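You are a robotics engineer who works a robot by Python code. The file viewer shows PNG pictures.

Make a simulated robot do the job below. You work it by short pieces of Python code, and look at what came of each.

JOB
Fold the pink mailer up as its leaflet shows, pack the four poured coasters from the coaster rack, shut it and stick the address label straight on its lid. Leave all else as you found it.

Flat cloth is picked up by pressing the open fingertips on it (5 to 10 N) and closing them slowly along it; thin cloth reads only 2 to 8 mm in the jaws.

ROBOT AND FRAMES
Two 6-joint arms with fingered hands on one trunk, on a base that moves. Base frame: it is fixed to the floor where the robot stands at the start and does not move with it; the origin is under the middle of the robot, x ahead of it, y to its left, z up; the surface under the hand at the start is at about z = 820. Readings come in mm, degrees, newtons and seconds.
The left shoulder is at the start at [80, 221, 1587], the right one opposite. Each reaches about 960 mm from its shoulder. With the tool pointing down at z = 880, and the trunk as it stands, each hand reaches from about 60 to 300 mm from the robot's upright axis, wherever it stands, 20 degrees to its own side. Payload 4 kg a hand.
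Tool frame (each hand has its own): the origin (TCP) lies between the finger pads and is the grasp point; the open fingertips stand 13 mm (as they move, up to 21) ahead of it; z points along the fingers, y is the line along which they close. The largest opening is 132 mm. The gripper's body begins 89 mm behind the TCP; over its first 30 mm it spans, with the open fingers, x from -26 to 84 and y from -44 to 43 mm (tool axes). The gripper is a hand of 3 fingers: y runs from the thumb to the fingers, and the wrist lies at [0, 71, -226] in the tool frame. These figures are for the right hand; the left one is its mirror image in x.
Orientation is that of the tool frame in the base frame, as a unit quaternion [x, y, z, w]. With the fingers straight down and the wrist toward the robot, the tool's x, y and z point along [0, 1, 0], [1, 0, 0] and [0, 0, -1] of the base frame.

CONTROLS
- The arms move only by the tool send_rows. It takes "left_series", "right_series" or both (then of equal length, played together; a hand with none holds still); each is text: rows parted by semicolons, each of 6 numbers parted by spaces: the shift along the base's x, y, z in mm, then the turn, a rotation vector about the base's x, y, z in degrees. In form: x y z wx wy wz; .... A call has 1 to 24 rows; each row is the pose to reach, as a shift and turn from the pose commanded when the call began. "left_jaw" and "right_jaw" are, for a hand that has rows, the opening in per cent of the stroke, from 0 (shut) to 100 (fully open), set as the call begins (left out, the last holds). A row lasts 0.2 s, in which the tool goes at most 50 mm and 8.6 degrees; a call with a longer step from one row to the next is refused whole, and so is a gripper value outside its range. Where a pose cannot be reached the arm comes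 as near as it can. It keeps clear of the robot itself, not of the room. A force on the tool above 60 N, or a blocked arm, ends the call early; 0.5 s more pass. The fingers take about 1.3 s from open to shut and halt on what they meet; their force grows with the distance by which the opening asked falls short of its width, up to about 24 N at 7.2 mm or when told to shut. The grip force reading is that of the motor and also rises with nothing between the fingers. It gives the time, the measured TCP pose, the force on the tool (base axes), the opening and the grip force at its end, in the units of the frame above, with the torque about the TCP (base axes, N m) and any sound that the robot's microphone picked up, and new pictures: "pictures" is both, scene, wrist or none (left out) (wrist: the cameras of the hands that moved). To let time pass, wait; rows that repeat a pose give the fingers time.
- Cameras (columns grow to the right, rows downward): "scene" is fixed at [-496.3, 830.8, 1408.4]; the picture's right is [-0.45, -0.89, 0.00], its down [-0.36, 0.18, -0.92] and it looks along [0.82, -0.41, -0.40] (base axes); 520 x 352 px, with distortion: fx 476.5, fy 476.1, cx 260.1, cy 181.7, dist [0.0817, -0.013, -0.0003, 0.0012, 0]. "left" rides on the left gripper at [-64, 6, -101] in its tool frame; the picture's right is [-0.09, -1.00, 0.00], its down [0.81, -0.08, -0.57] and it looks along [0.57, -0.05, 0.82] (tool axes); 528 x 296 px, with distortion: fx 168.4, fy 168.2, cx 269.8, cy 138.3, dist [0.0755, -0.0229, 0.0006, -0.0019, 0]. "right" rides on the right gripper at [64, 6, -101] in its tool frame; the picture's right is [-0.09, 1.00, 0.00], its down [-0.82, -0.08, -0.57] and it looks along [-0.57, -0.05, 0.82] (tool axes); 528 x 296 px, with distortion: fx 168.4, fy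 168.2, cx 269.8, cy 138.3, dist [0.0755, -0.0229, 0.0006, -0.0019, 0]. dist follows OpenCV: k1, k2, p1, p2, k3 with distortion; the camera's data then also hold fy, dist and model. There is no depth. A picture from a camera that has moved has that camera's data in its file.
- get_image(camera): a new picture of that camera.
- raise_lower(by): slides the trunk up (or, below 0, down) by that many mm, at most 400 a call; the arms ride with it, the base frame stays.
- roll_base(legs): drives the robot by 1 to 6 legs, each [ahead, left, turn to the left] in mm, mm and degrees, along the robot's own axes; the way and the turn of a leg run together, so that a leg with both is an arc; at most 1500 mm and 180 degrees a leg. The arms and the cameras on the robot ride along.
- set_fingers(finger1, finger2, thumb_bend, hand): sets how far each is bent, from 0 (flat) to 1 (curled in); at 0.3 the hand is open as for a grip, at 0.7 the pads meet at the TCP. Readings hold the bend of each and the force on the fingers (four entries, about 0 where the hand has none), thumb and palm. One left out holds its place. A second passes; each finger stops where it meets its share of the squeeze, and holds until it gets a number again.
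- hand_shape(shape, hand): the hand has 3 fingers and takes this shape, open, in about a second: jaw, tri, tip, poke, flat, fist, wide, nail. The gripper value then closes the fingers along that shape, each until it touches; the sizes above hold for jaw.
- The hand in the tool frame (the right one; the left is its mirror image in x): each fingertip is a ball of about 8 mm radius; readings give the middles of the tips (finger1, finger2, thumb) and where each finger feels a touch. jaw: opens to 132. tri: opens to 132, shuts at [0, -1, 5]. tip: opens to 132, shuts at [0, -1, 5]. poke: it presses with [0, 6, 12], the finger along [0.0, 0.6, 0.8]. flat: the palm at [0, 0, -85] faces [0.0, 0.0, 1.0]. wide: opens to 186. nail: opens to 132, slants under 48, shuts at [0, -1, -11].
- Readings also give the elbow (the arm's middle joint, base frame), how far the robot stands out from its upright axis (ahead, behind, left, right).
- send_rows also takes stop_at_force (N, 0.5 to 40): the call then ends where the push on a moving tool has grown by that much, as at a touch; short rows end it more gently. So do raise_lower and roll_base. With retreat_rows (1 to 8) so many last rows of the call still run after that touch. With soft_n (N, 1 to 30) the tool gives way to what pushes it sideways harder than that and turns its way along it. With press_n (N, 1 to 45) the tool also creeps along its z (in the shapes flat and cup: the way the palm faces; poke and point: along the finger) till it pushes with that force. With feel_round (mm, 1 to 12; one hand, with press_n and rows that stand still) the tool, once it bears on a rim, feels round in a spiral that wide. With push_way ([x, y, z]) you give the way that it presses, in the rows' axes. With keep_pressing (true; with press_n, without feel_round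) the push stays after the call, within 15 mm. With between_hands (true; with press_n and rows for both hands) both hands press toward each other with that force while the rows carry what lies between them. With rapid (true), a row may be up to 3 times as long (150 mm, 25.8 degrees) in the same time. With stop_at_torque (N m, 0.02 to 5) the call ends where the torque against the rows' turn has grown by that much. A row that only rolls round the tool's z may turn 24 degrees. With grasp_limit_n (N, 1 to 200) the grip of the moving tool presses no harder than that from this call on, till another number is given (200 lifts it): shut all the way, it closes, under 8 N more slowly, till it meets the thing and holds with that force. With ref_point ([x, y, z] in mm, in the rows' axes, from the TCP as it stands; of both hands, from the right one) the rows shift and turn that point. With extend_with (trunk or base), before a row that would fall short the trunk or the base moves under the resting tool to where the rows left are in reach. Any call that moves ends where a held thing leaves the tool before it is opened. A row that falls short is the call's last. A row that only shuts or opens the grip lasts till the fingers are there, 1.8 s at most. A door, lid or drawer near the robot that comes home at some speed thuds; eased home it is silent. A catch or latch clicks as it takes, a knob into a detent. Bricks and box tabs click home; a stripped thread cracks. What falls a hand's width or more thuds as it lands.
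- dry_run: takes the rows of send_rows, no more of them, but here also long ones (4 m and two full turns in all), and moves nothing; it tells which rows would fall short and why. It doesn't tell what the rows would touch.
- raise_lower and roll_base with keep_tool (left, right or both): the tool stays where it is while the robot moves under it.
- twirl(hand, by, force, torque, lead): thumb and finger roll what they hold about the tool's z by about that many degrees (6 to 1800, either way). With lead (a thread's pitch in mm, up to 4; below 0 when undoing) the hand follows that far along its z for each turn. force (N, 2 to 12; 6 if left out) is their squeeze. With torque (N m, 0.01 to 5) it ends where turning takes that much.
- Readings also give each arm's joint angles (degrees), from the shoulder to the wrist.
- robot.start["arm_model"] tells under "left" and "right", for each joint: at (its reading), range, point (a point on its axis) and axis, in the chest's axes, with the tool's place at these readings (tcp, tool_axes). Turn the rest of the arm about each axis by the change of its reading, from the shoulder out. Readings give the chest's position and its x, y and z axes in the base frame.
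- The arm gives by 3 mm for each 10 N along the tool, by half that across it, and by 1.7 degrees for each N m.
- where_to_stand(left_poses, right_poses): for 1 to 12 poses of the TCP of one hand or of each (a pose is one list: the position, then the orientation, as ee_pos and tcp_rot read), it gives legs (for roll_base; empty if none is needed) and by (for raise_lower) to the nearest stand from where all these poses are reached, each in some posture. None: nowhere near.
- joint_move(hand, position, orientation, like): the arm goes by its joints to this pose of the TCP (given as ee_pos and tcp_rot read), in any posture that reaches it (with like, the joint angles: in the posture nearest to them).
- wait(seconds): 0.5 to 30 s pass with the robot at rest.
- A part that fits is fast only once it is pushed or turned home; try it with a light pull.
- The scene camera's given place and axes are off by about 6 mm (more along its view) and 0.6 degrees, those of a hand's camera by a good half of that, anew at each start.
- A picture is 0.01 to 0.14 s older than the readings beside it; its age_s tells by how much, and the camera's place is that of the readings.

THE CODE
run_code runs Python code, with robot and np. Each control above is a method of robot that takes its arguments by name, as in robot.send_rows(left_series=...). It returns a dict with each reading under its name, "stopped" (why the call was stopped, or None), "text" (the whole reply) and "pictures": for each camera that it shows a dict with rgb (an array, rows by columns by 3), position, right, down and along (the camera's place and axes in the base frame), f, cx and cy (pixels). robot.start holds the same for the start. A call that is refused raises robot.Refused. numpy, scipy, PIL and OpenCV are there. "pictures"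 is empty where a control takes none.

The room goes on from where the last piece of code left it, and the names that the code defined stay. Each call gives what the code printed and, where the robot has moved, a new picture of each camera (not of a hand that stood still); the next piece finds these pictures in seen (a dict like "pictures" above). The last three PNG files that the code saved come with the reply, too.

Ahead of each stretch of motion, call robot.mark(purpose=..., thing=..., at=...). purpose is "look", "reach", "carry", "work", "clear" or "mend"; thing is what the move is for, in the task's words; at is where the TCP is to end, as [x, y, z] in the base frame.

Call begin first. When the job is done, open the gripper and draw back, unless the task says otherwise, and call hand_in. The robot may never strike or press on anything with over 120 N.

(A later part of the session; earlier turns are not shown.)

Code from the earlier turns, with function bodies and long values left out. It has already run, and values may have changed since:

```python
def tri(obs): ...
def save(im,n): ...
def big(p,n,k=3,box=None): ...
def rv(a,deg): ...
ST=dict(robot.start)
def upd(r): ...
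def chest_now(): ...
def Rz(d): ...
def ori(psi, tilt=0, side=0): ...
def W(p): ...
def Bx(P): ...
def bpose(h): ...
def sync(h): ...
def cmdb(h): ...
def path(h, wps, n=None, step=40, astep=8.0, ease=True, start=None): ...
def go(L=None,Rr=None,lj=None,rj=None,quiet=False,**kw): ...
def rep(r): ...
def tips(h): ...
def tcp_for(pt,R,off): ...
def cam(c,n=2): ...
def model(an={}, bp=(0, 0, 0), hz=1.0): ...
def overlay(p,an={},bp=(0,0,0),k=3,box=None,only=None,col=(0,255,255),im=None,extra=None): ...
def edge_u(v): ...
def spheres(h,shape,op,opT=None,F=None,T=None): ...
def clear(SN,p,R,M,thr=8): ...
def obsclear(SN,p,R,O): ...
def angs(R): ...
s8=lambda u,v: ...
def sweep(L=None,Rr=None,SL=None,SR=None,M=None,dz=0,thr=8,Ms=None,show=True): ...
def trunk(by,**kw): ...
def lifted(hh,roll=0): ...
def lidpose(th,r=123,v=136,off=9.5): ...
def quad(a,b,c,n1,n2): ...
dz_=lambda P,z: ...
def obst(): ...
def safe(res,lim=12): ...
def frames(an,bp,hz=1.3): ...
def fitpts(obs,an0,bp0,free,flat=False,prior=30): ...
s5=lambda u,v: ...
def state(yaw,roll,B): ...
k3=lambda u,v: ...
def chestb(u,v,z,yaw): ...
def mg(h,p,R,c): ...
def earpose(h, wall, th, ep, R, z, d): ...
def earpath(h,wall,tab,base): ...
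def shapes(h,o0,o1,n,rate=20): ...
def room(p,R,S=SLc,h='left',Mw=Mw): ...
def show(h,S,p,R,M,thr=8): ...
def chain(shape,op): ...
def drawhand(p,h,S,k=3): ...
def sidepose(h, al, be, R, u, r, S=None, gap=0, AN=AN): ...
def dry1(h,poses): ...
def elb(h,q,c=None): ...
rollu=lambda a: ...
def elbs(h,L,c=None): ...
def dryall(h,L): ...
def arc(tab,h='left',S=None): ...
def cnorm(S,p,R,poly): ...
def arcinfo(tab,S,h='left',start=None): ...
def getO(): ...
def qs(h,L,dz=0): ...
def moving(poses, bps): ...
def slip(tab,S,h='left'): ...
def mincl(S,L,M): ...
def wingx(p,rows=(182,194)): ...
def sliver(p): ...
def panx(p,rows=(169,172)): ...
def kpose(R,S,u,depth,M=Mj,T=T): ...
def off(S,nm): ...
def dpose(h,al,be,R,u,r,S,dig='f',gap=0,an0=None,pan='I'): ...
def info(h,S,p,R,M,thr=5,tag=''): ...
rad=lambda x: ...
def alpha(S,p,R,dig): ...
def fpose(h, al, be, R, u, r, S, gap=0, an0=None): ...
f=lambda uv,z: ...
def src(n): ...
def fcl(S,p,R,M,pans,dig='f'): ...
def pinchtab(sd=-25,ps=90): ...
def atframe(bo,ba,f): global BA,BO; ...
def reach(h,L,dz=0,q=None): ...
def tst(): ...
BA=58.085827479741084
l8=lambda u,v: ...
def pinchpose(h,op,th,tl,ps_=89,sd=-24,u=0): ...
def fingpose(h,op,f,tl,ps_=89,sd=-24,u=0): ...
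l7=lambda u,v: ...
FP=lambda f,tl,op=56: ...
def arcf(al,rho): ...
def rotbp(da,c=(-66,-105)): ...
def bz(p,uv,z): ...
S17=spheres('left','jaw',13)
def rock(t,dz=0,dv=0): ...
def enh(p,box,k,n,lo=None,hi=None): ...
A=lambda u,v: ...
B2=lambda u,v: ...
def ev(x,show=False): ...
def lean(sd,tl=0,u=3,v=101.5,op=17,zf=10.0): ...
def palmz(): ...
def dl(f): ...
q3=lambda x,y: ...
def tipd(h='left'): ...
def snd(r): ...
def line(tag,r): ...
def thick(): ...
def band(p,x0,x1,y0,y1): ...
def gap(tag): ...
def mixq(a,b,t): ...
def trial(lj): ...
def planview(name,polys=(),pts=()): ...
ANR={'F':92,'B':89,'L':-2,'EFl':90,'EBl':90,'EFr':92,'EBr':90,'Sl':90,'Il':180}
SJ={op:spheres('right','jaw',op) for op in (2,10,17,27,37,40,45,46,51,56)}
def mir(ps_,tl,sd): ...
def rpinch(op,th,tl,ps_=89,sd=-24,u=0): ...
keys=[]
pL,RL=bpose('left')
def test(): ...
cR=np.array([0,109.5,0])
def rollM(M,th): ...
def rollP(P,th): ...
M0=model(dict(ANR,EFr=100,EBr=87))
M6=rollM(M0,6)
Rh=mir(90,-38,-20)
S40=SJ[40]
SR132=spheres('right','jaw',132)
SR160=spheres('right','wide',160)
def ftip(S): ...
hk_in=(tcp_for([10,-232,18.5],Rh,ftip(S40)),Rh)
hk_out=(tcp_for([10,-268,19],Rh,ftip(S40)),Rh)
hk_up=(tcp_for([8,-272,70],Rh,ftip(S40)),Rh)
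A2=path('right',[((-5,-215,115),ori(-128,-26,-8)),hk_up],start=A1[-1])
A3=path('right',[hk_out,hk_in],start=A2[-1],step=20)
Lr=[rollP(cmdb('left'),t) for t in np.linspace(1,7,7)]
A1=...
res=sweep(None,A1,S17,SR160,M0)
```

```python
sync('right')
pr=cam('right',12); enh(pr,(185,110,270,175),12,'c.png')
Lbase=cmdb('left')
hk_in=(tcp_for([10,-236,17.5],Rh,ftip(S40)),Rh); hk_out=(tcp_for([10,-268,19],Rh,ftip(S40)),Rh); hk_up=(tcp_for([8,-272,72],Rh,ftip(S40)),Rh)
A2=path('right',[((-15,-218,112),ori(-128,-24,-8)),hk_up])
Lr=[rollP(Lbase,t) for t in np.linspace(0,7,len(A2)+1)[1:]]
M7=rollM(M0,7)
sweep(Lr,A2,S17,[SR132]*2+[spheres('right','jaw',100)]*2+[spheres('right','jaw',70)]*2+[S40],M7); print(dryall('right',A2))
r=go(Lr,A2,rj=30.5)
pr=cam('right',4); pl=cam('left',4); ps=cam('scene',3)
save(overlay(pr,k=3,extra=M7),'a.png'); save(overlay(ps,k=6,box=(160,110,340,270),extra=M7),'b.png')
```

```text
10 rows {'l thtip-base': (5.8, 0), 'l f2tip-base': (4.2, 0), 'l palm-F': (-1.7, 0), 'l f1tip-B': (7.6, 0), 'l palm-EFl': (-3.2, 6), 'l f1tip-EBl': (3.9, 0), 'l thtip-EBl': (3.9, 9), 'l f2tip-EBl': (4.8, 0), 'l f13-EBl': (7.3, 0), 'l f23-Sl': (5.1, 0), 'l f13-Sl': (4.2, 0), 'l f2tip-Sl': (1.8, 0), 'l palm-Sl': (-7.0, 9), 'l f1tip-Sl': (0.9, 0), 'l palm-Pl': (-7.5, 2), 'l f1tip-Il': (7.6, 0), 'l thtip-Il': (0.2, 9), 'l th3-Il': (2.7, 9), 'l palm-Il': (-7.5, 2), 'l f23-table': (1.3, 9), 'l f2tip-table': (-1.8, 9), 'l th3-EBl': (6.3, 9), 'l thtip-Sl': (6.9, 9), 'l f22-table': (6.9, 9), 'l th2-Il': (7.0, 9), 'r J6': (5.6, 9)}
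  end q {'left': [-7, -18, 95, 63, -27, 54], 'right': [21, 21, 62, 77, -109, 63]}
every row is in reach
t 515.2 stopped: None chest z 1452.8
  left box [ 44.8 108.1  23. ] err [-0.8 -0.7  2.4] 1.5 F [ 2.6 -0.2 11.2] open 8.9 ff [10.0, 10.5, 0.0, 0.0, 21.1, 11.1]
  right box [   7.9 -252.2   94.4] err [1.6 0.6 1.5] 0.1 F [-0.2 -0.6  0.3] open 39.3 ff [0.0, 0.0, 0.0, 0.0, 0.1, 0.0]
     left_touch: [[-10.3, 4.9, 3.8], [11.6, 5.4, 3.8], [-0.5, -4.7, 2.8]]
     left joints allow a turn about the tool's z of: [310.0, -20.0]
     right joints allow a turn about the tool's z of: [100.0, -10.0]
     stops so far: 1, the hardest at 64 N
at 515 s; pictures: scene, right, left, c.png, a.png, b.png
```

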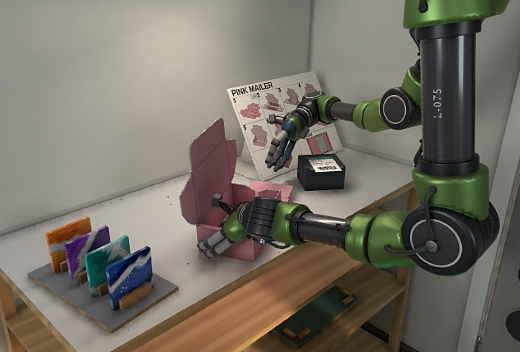

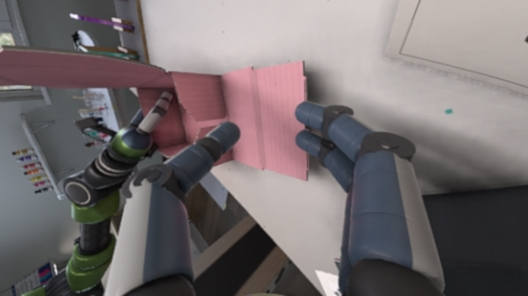

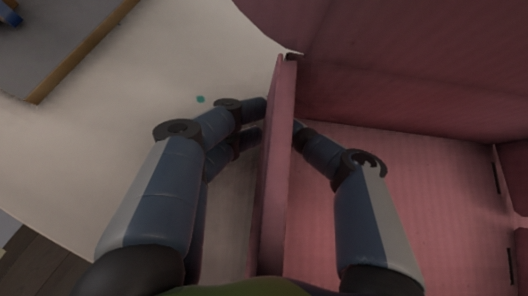

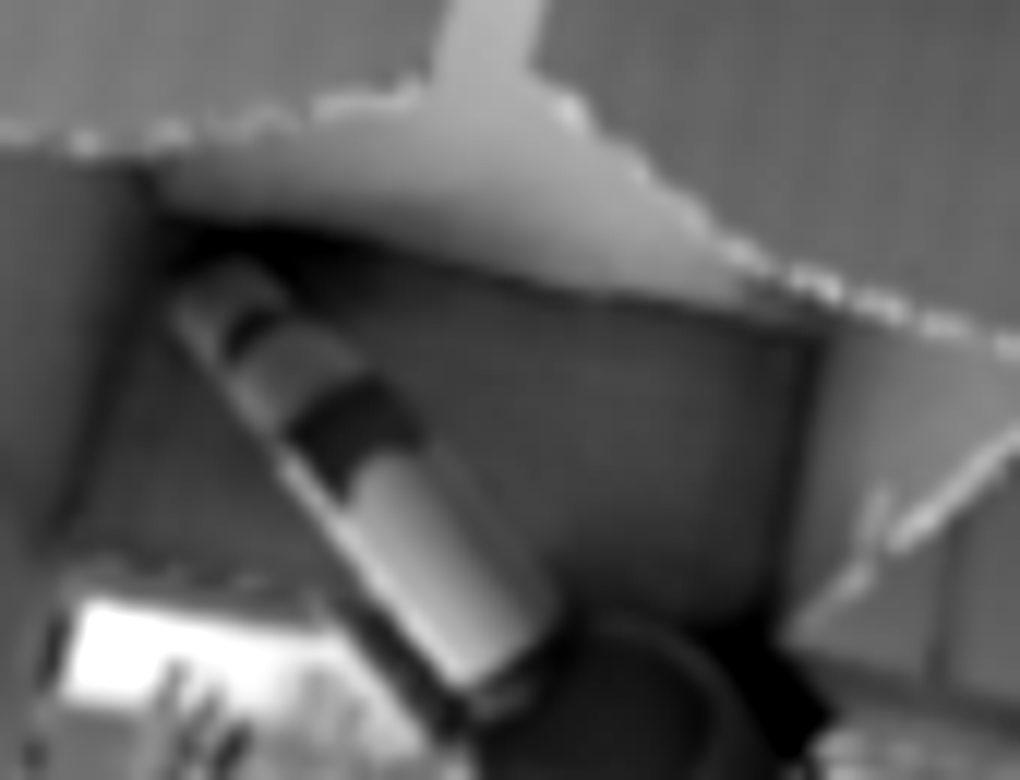

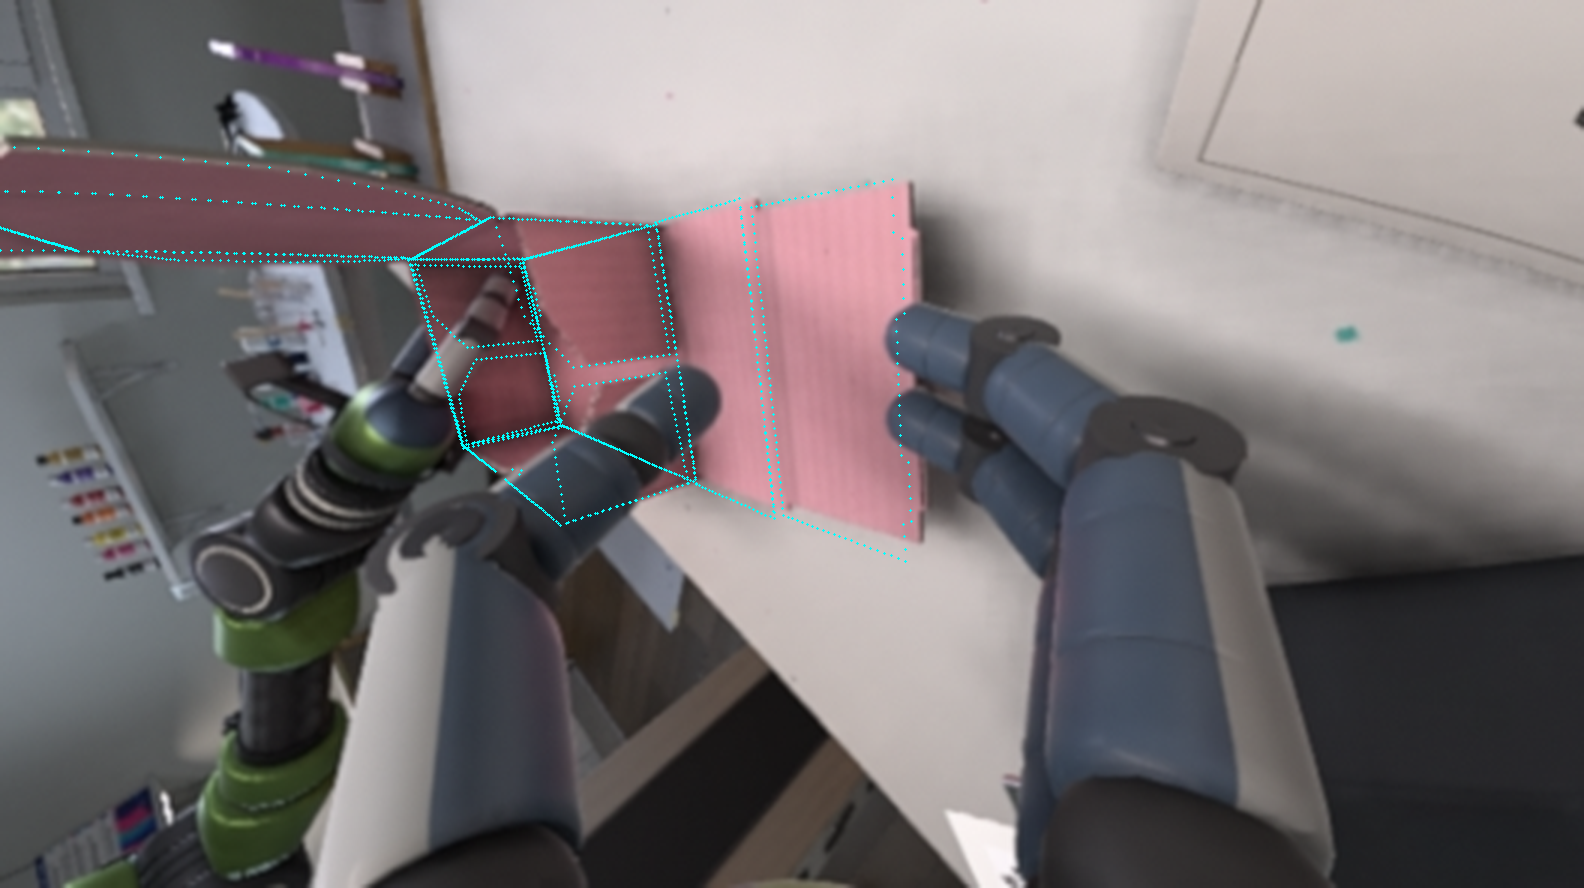

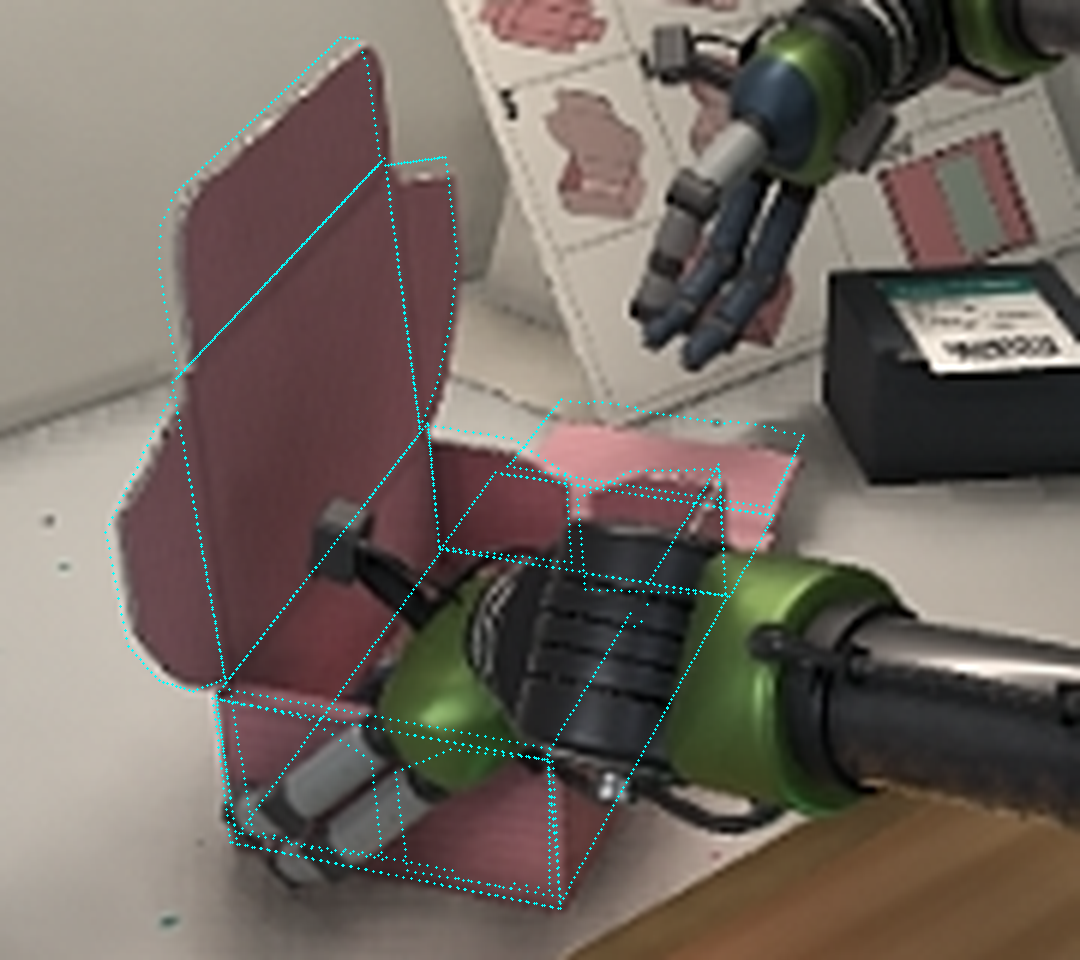

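```python
s6=lambda x,y:(160+x/6-.42,110+y/6-.42)
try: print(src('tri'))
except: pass
for a,b_ in (((908,182),(556,424)),((921,541),(800,455))):
    X=tri([(pr,q3(*a)),(ps,s6(*b_))]); X=X[0] if isinstance(X,tuple) else X; print(np.round(Bx(X),1))
enh(pr,(285,50,325,110),16,'a.png')
```

```text
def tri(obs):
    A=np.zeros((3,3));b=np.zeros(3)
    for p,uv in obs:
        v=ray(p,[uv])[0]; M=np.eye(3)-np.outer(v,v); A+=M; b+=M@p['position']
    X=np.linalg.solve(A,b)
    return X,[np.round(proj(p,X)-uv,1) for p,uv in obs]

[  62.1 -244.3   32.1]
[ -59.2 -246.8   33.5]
at 515 s; pictures: a.png
```

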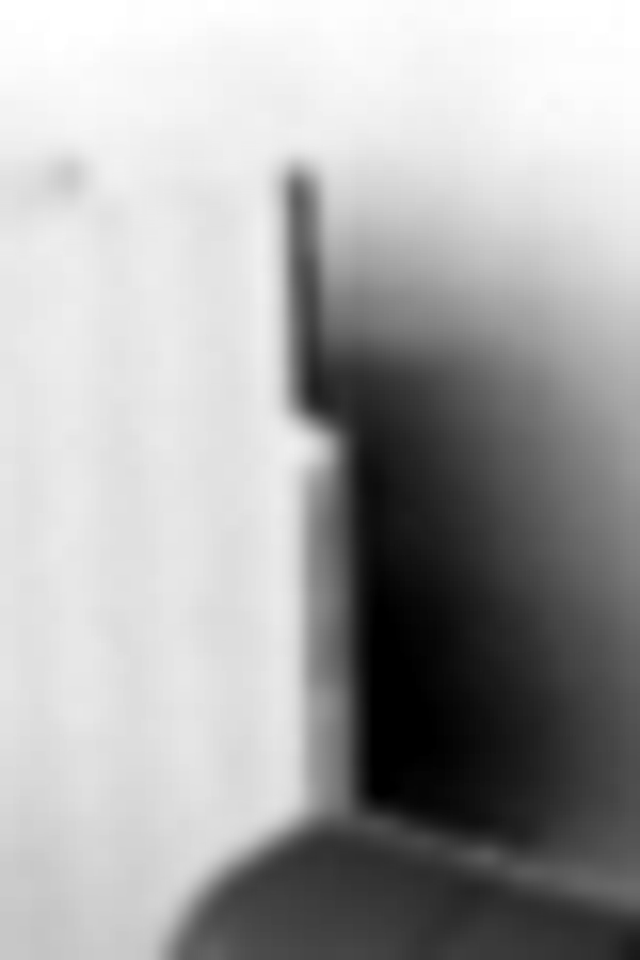

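```python
sync('right')
A3=path('right',[hk_out],step=18)
Lr=[rollP(Lbase,t) for t in np.linspace(7,8.5,len(A3)+1)[1:]]
r=go(Lr,A3); print(np.round(tips('right'),1))
pr=cam('right',10); ps=cam('scene',3)
big(pr,'a.png',3); big(ps,'b.png',6,(200,110,340,240))
```

```text
t 516.5 stopped: None chest z 1452.8
  left box [ 45.3 109.   23.9] err [-0.2 -0.3  3.3] 1.4 F [1.7 0.3 9.8] open 8.9 ff [10.3, 10.7, 0.0, 0.0, 20.9, 10.9]
  right box [   8.  -248.7   39.2] err [-0.3  0.1 -0.7] 0.2 F [-0.1  0.1 -0.4] open 39.3 ff [0.0, 0.1, 0.1, 0.1, 0.0, 0.0]
     left_touch: [[-11.1, 4.0, 3.7], [11.9, 4.9, 4.0], [-0.3, -4.9, 3.3]]
     left joints allow a turn about the tool's z of: [310.0, -20.0]
     right joints allow a turn about the tool's z of: [110.0, -20.0]
     stops so far: 1, the hardest at 64 N
[[  21.  -270.6   21.2]
 [  -1.6 -265.    14.7]
 [   9.3 -223.7   54.5]]
at 517 s; pictures: scene, right, a.png, b.png
```

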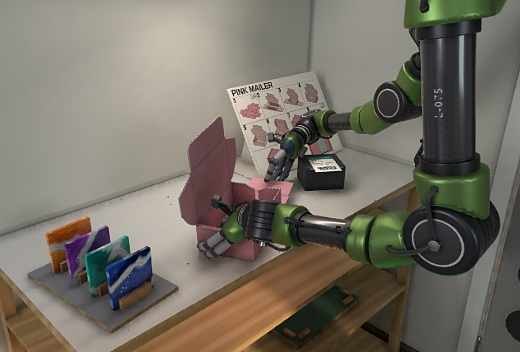

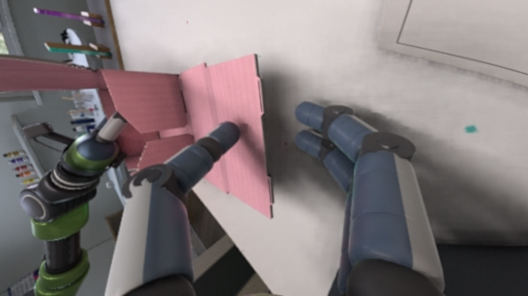

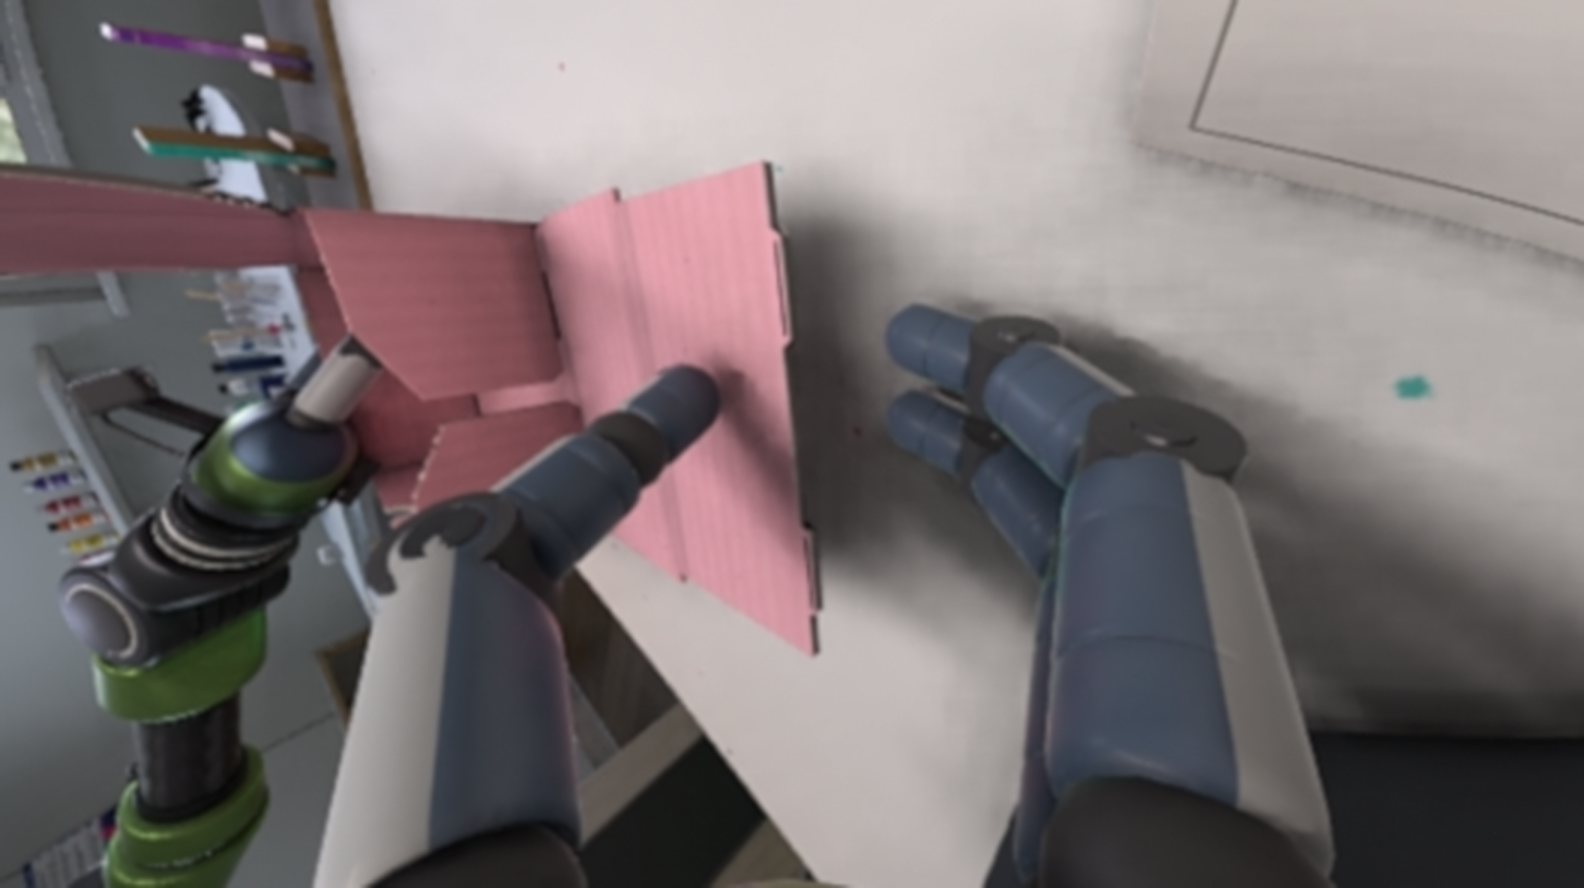

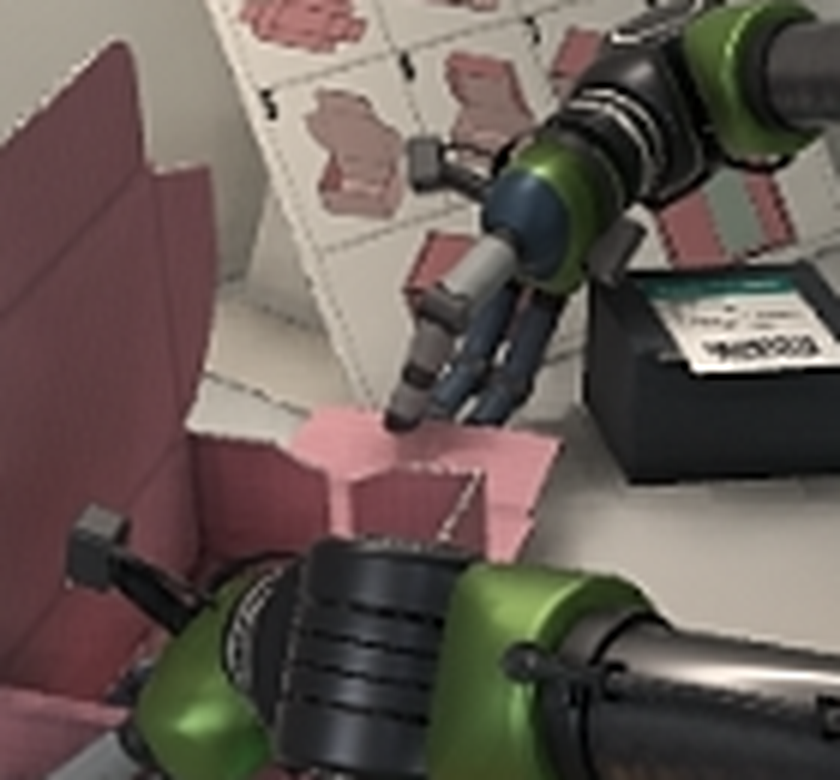

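```python
pr=cam('right',24)
big(pr,'a.png',16,(240,48,285,125)); big(pr,'b.png',16,(250,162,290,225)); big(pr,'c.png',16,(170,55,225,100))
print(np.round(Bx(pr['position']),1))
```

```text
[  37.9 -325.   127.1]
at 517 s; pictures: a.png, b.png, c.png
```

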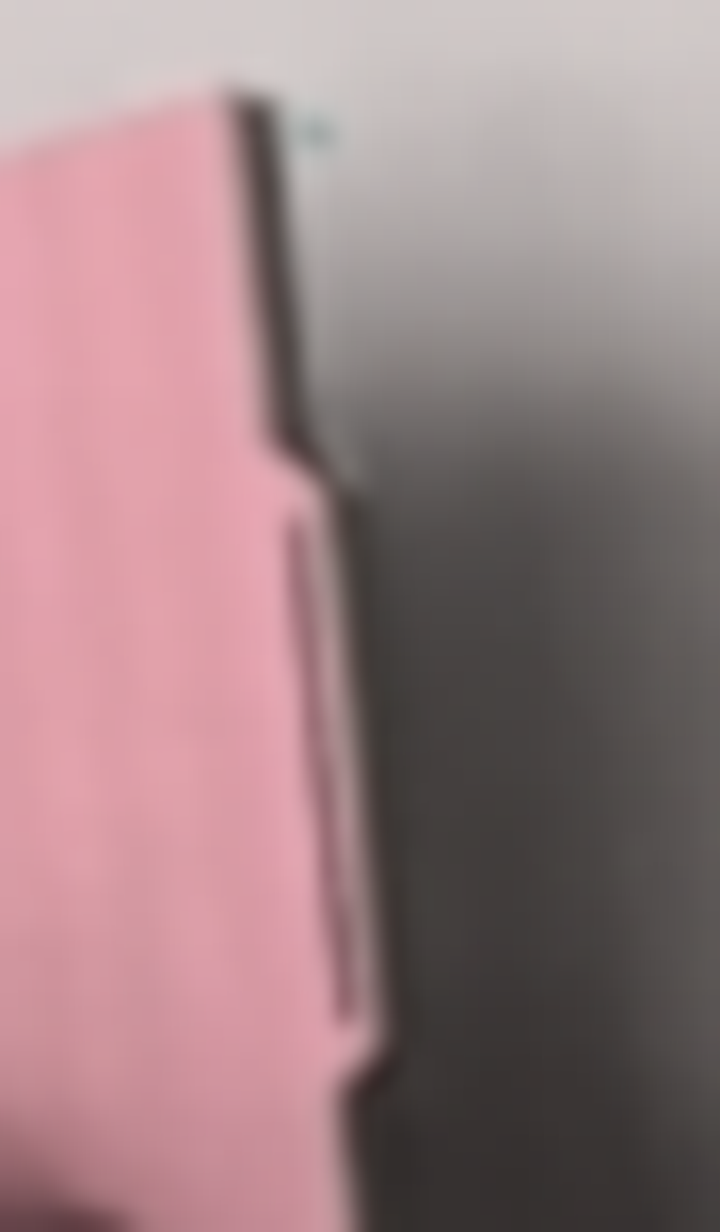

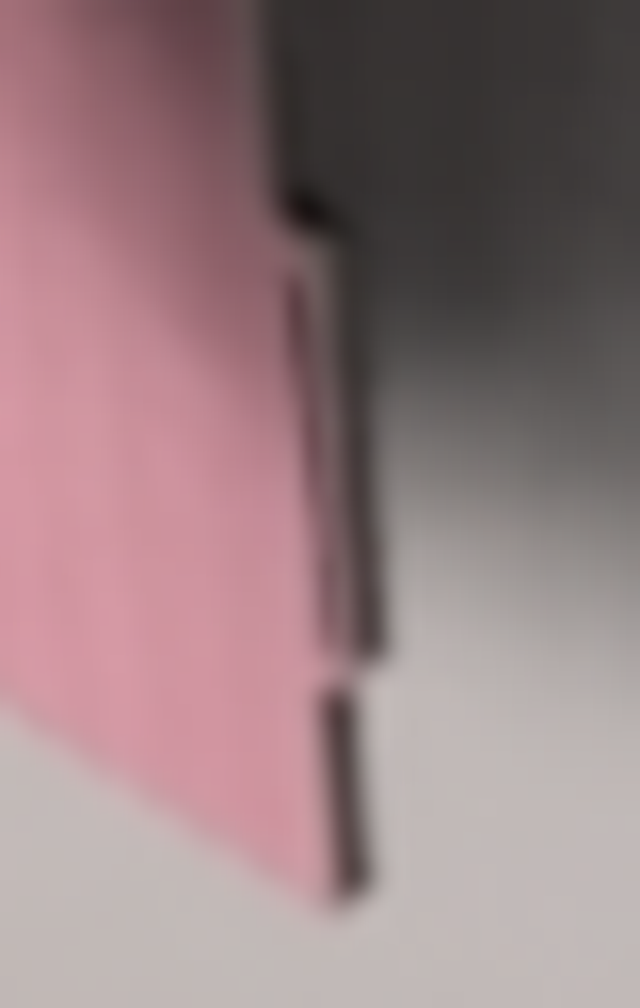

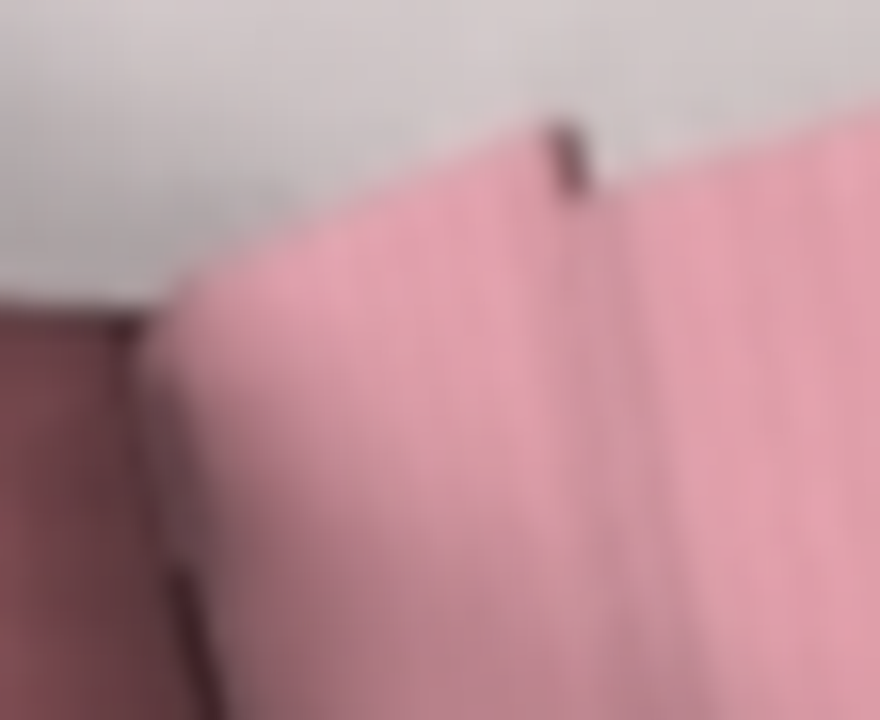

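```python
robot.mark(purpose='work',thing='pink mailer: raise right side wall',at=list(map(float,W([14,-95,137]))))
A4=path('right',[hk_in],step=16)
k0=fpose('right',19,0,mir(90,-38,-21),-1,54,S40,an0=ANR)
print(np.round(k0[0]))
A5=path('right',[k0[:2]],n=6,start=hk_in)
Lr=[cmdb('left')]*len(A4)+[rollP(Lbase,t) for t in np.linspace(8.5,0,7)[1:]]
r=go(Lr,A4+A5); print(np.round(tips('right'),1))
pr=cam('right',4); ps=cam('scene',3)
an1=dict(ANR,Sr=19,EFr=100,EBr=87)
save(overlay(pr,an1,k=3),'a.png'); save(overlay(ps,an1,k=6,box=(160,110,340,270)),'b.png')
```

```text
[   8. -218.   53.]
t 518.8 stopped: None chest z 1451.6
  left box [ 45.5 106.   22.8] err [ 0.  -0.2  2.4] 1.4 F [0.3 3.8 8.5] open 9.2 ff [11.2, 10.1, 0.1, 0.0, 20.7, 12.2]
  right box [   7.2 -217.1   53.2] err [-1.2  1.4  0.3] 0.5 F [-0.7 -0.  -1.4] open 39.7 ff [0.9, 0.1, 0.0, 0.1, 0.1, 0.1]
     left_touch: [[-11.5, 3.7, 3.5], [11.8, 5.4, 4.3], [0.8, -5.0, 3.5]]
     right_touch: [[13.2, 21.7, 2.8], -, -]
     left joints allow a turn about the tool's z of: [320.0, -20.0]
     right joints allow a turn about the tool's z of: [100.0, -20.0]
     stops so far: 1, the hardest at 64 N
[[  20.6 -239.2   34.2]
 [  -2.3 -233.2   28.7]
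 [   8.7 -192.1   68.5]]
at 519 s; pictures: scene, right, left, a.png, b.png
```

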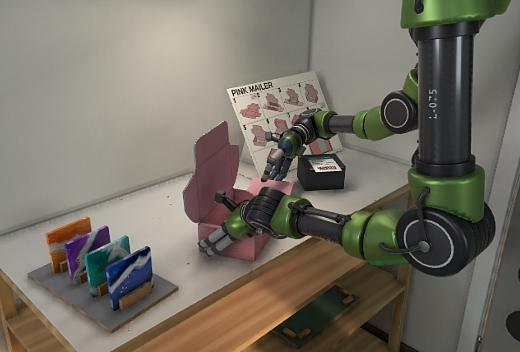

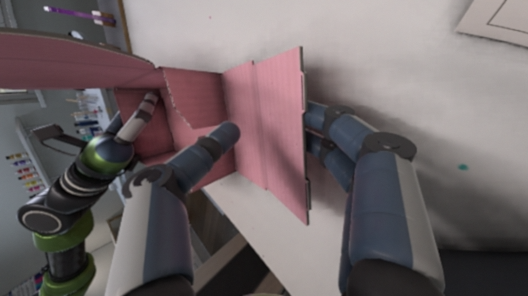

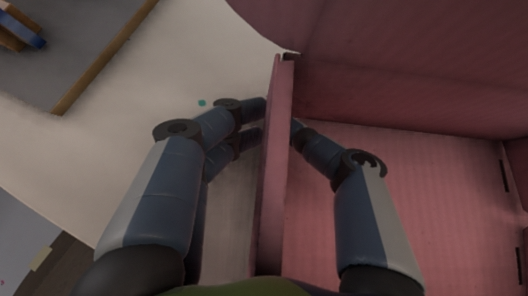

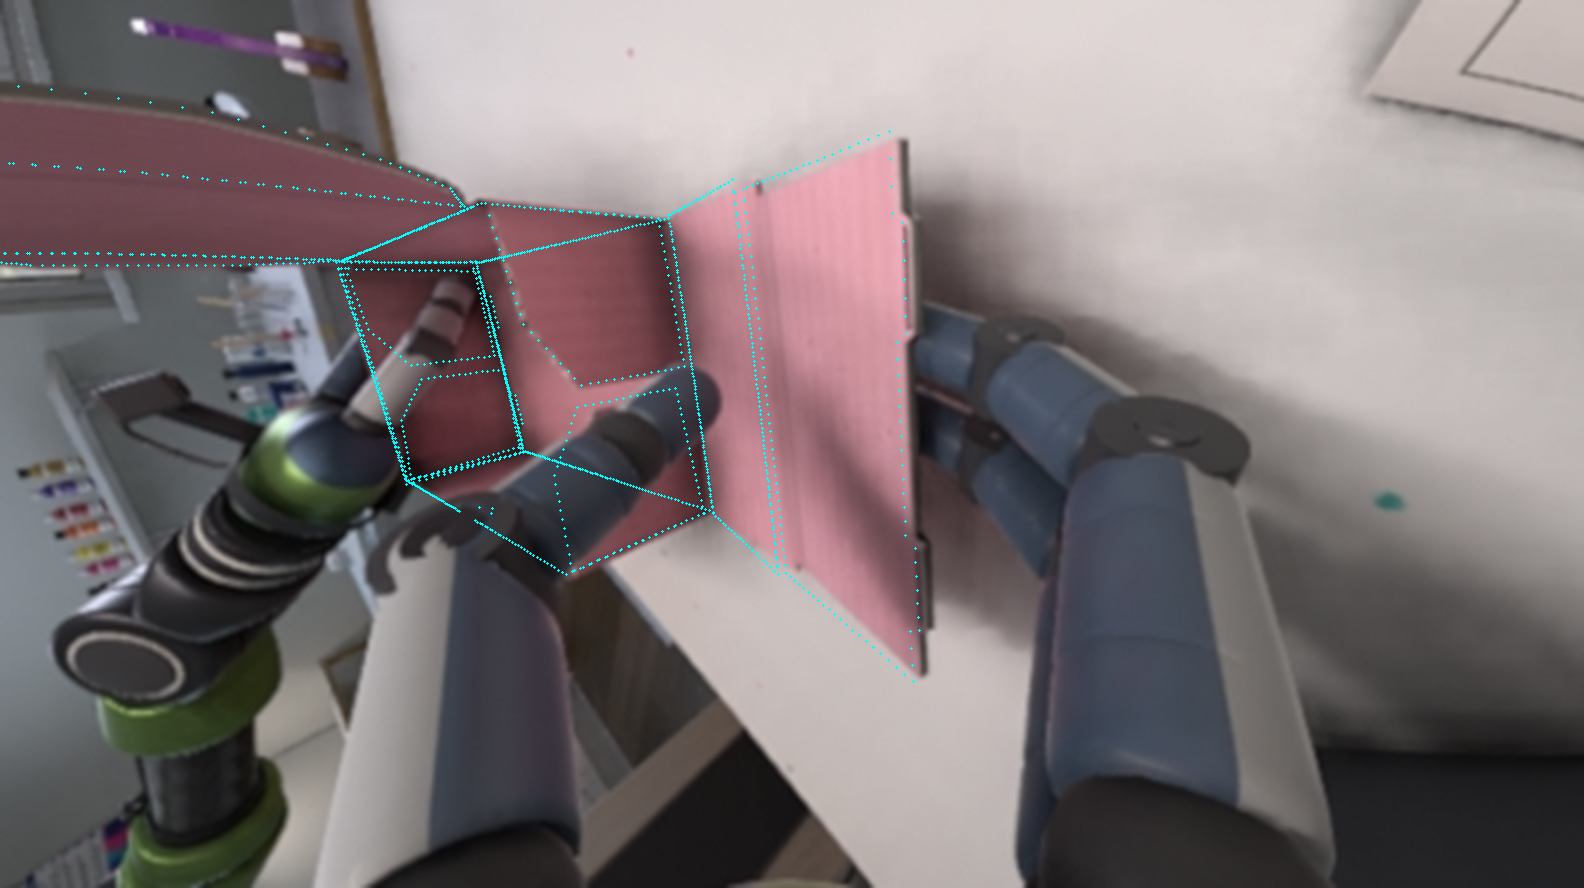

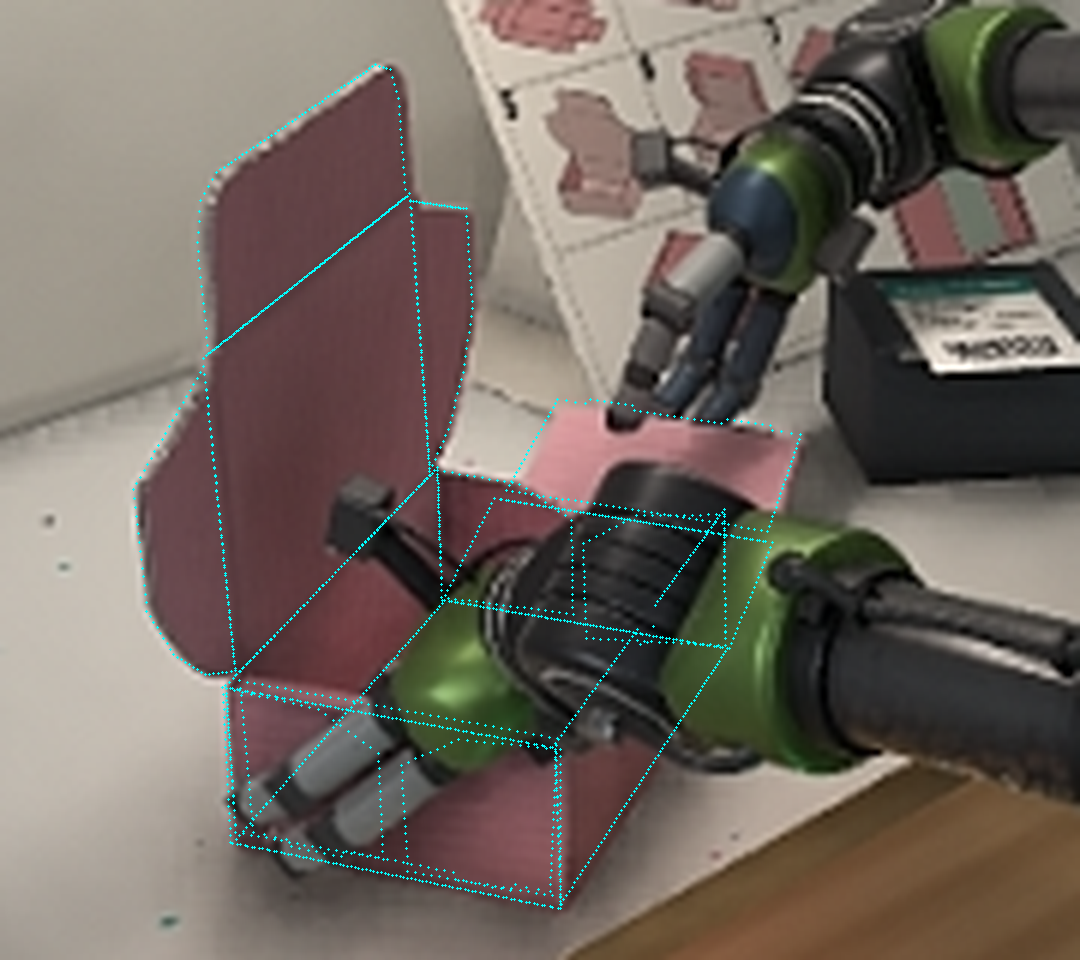

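```python
KA=[(27,0,91,-36,-23,-2,53),(35,0,92,-32,-25,-2,52),(45,0,93,-28,-26,-1,51),(55,0,95,-24,-28,0,50),(65,0,96,-19,-30,0,49),(75,0,98,-14,-32,0,48),(83,0,99,-11,-34,0,47),(90,0,100,-8,-35,0,46)]
PA=[fpose('right',al,be,mir(ps_,tl,sd),u,r_,S40,an0=ANR) for al,be,ps_,tl,sd,u,r_ in KA]
Rr=path('right',[x[:2] for x in PA],n=16)
print(dryall('right',Rr)); sweep(None,Rr,S17,S40,model(dict(ANR,Sr=90)),thr=0)
r=go(None,Rr,stop_at_force=7); print(np.round(tips('right'),1),np.round(Rz(BA).T@ST['right_force'],1))
pr=cam('right',4); pl=cam('left',4); ps=cam('scene',3)
an1=dict(ANR,Sr=90,EFr=100,EBr=90)
save(overlay(pr,an1,k=3),'a.png'); save(overlay(ps,an1,k=6,box=(160,110,340,270)),'b.png'); big(pl,'c.png',3)
```

```text
every row is in reach
16 rows {'r J6': (12.2, 0), 'r thtip-Ir': (-7.1, 11), 'r th3-Ir': (-6.5, 11), 'r th2-Ir': (-1.9, 10), 'r f2tip-Ir': (-0.2, 15)}
  end q {'left': [-11, -17, 97, 44, -26, 69], 'right': [-11, -5, 110, 46, -70, 83]}
t 525.9 stopped: None chest z 1452.0
  left box [ 45.6 106.5  22.5] err [0.1 0.2 2.1] 1.4 F [0.3 1.3 9.2] open 8.9 ff [10.6, 9.7, 0.1, 0.0, 19.7, 11.4]
  right box [ 11.5 -90.2 135.7] err [ 0.1  2.5 -1.2] 0.2 F [-0.4 -1.1  0.3] open 40.0 ff [0.0, 0.8, 0.1, 0.0, 0.0, 0.1]
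     left_touch: [[-11.3, 3.4, 3.9], [11.7, 4.6, 3.5], [0.3, -5.9, 2.5]]
     right_touch: [-, [-14.6, 21.1, 6.0], -]
     right joints allow a turn about the tool's z of: [60.0, -90.0]
     stops so far: 1, the hardest at 64 N
[[  19.5 -120.8  135.1]
 [  -0.3 -115.4  121.4]
 [  18.7  -61.8  136.8]] [-0.4 -1.1  0.3]
at 526 s; pictures: scene, right, a.png, b.png, c.png
```

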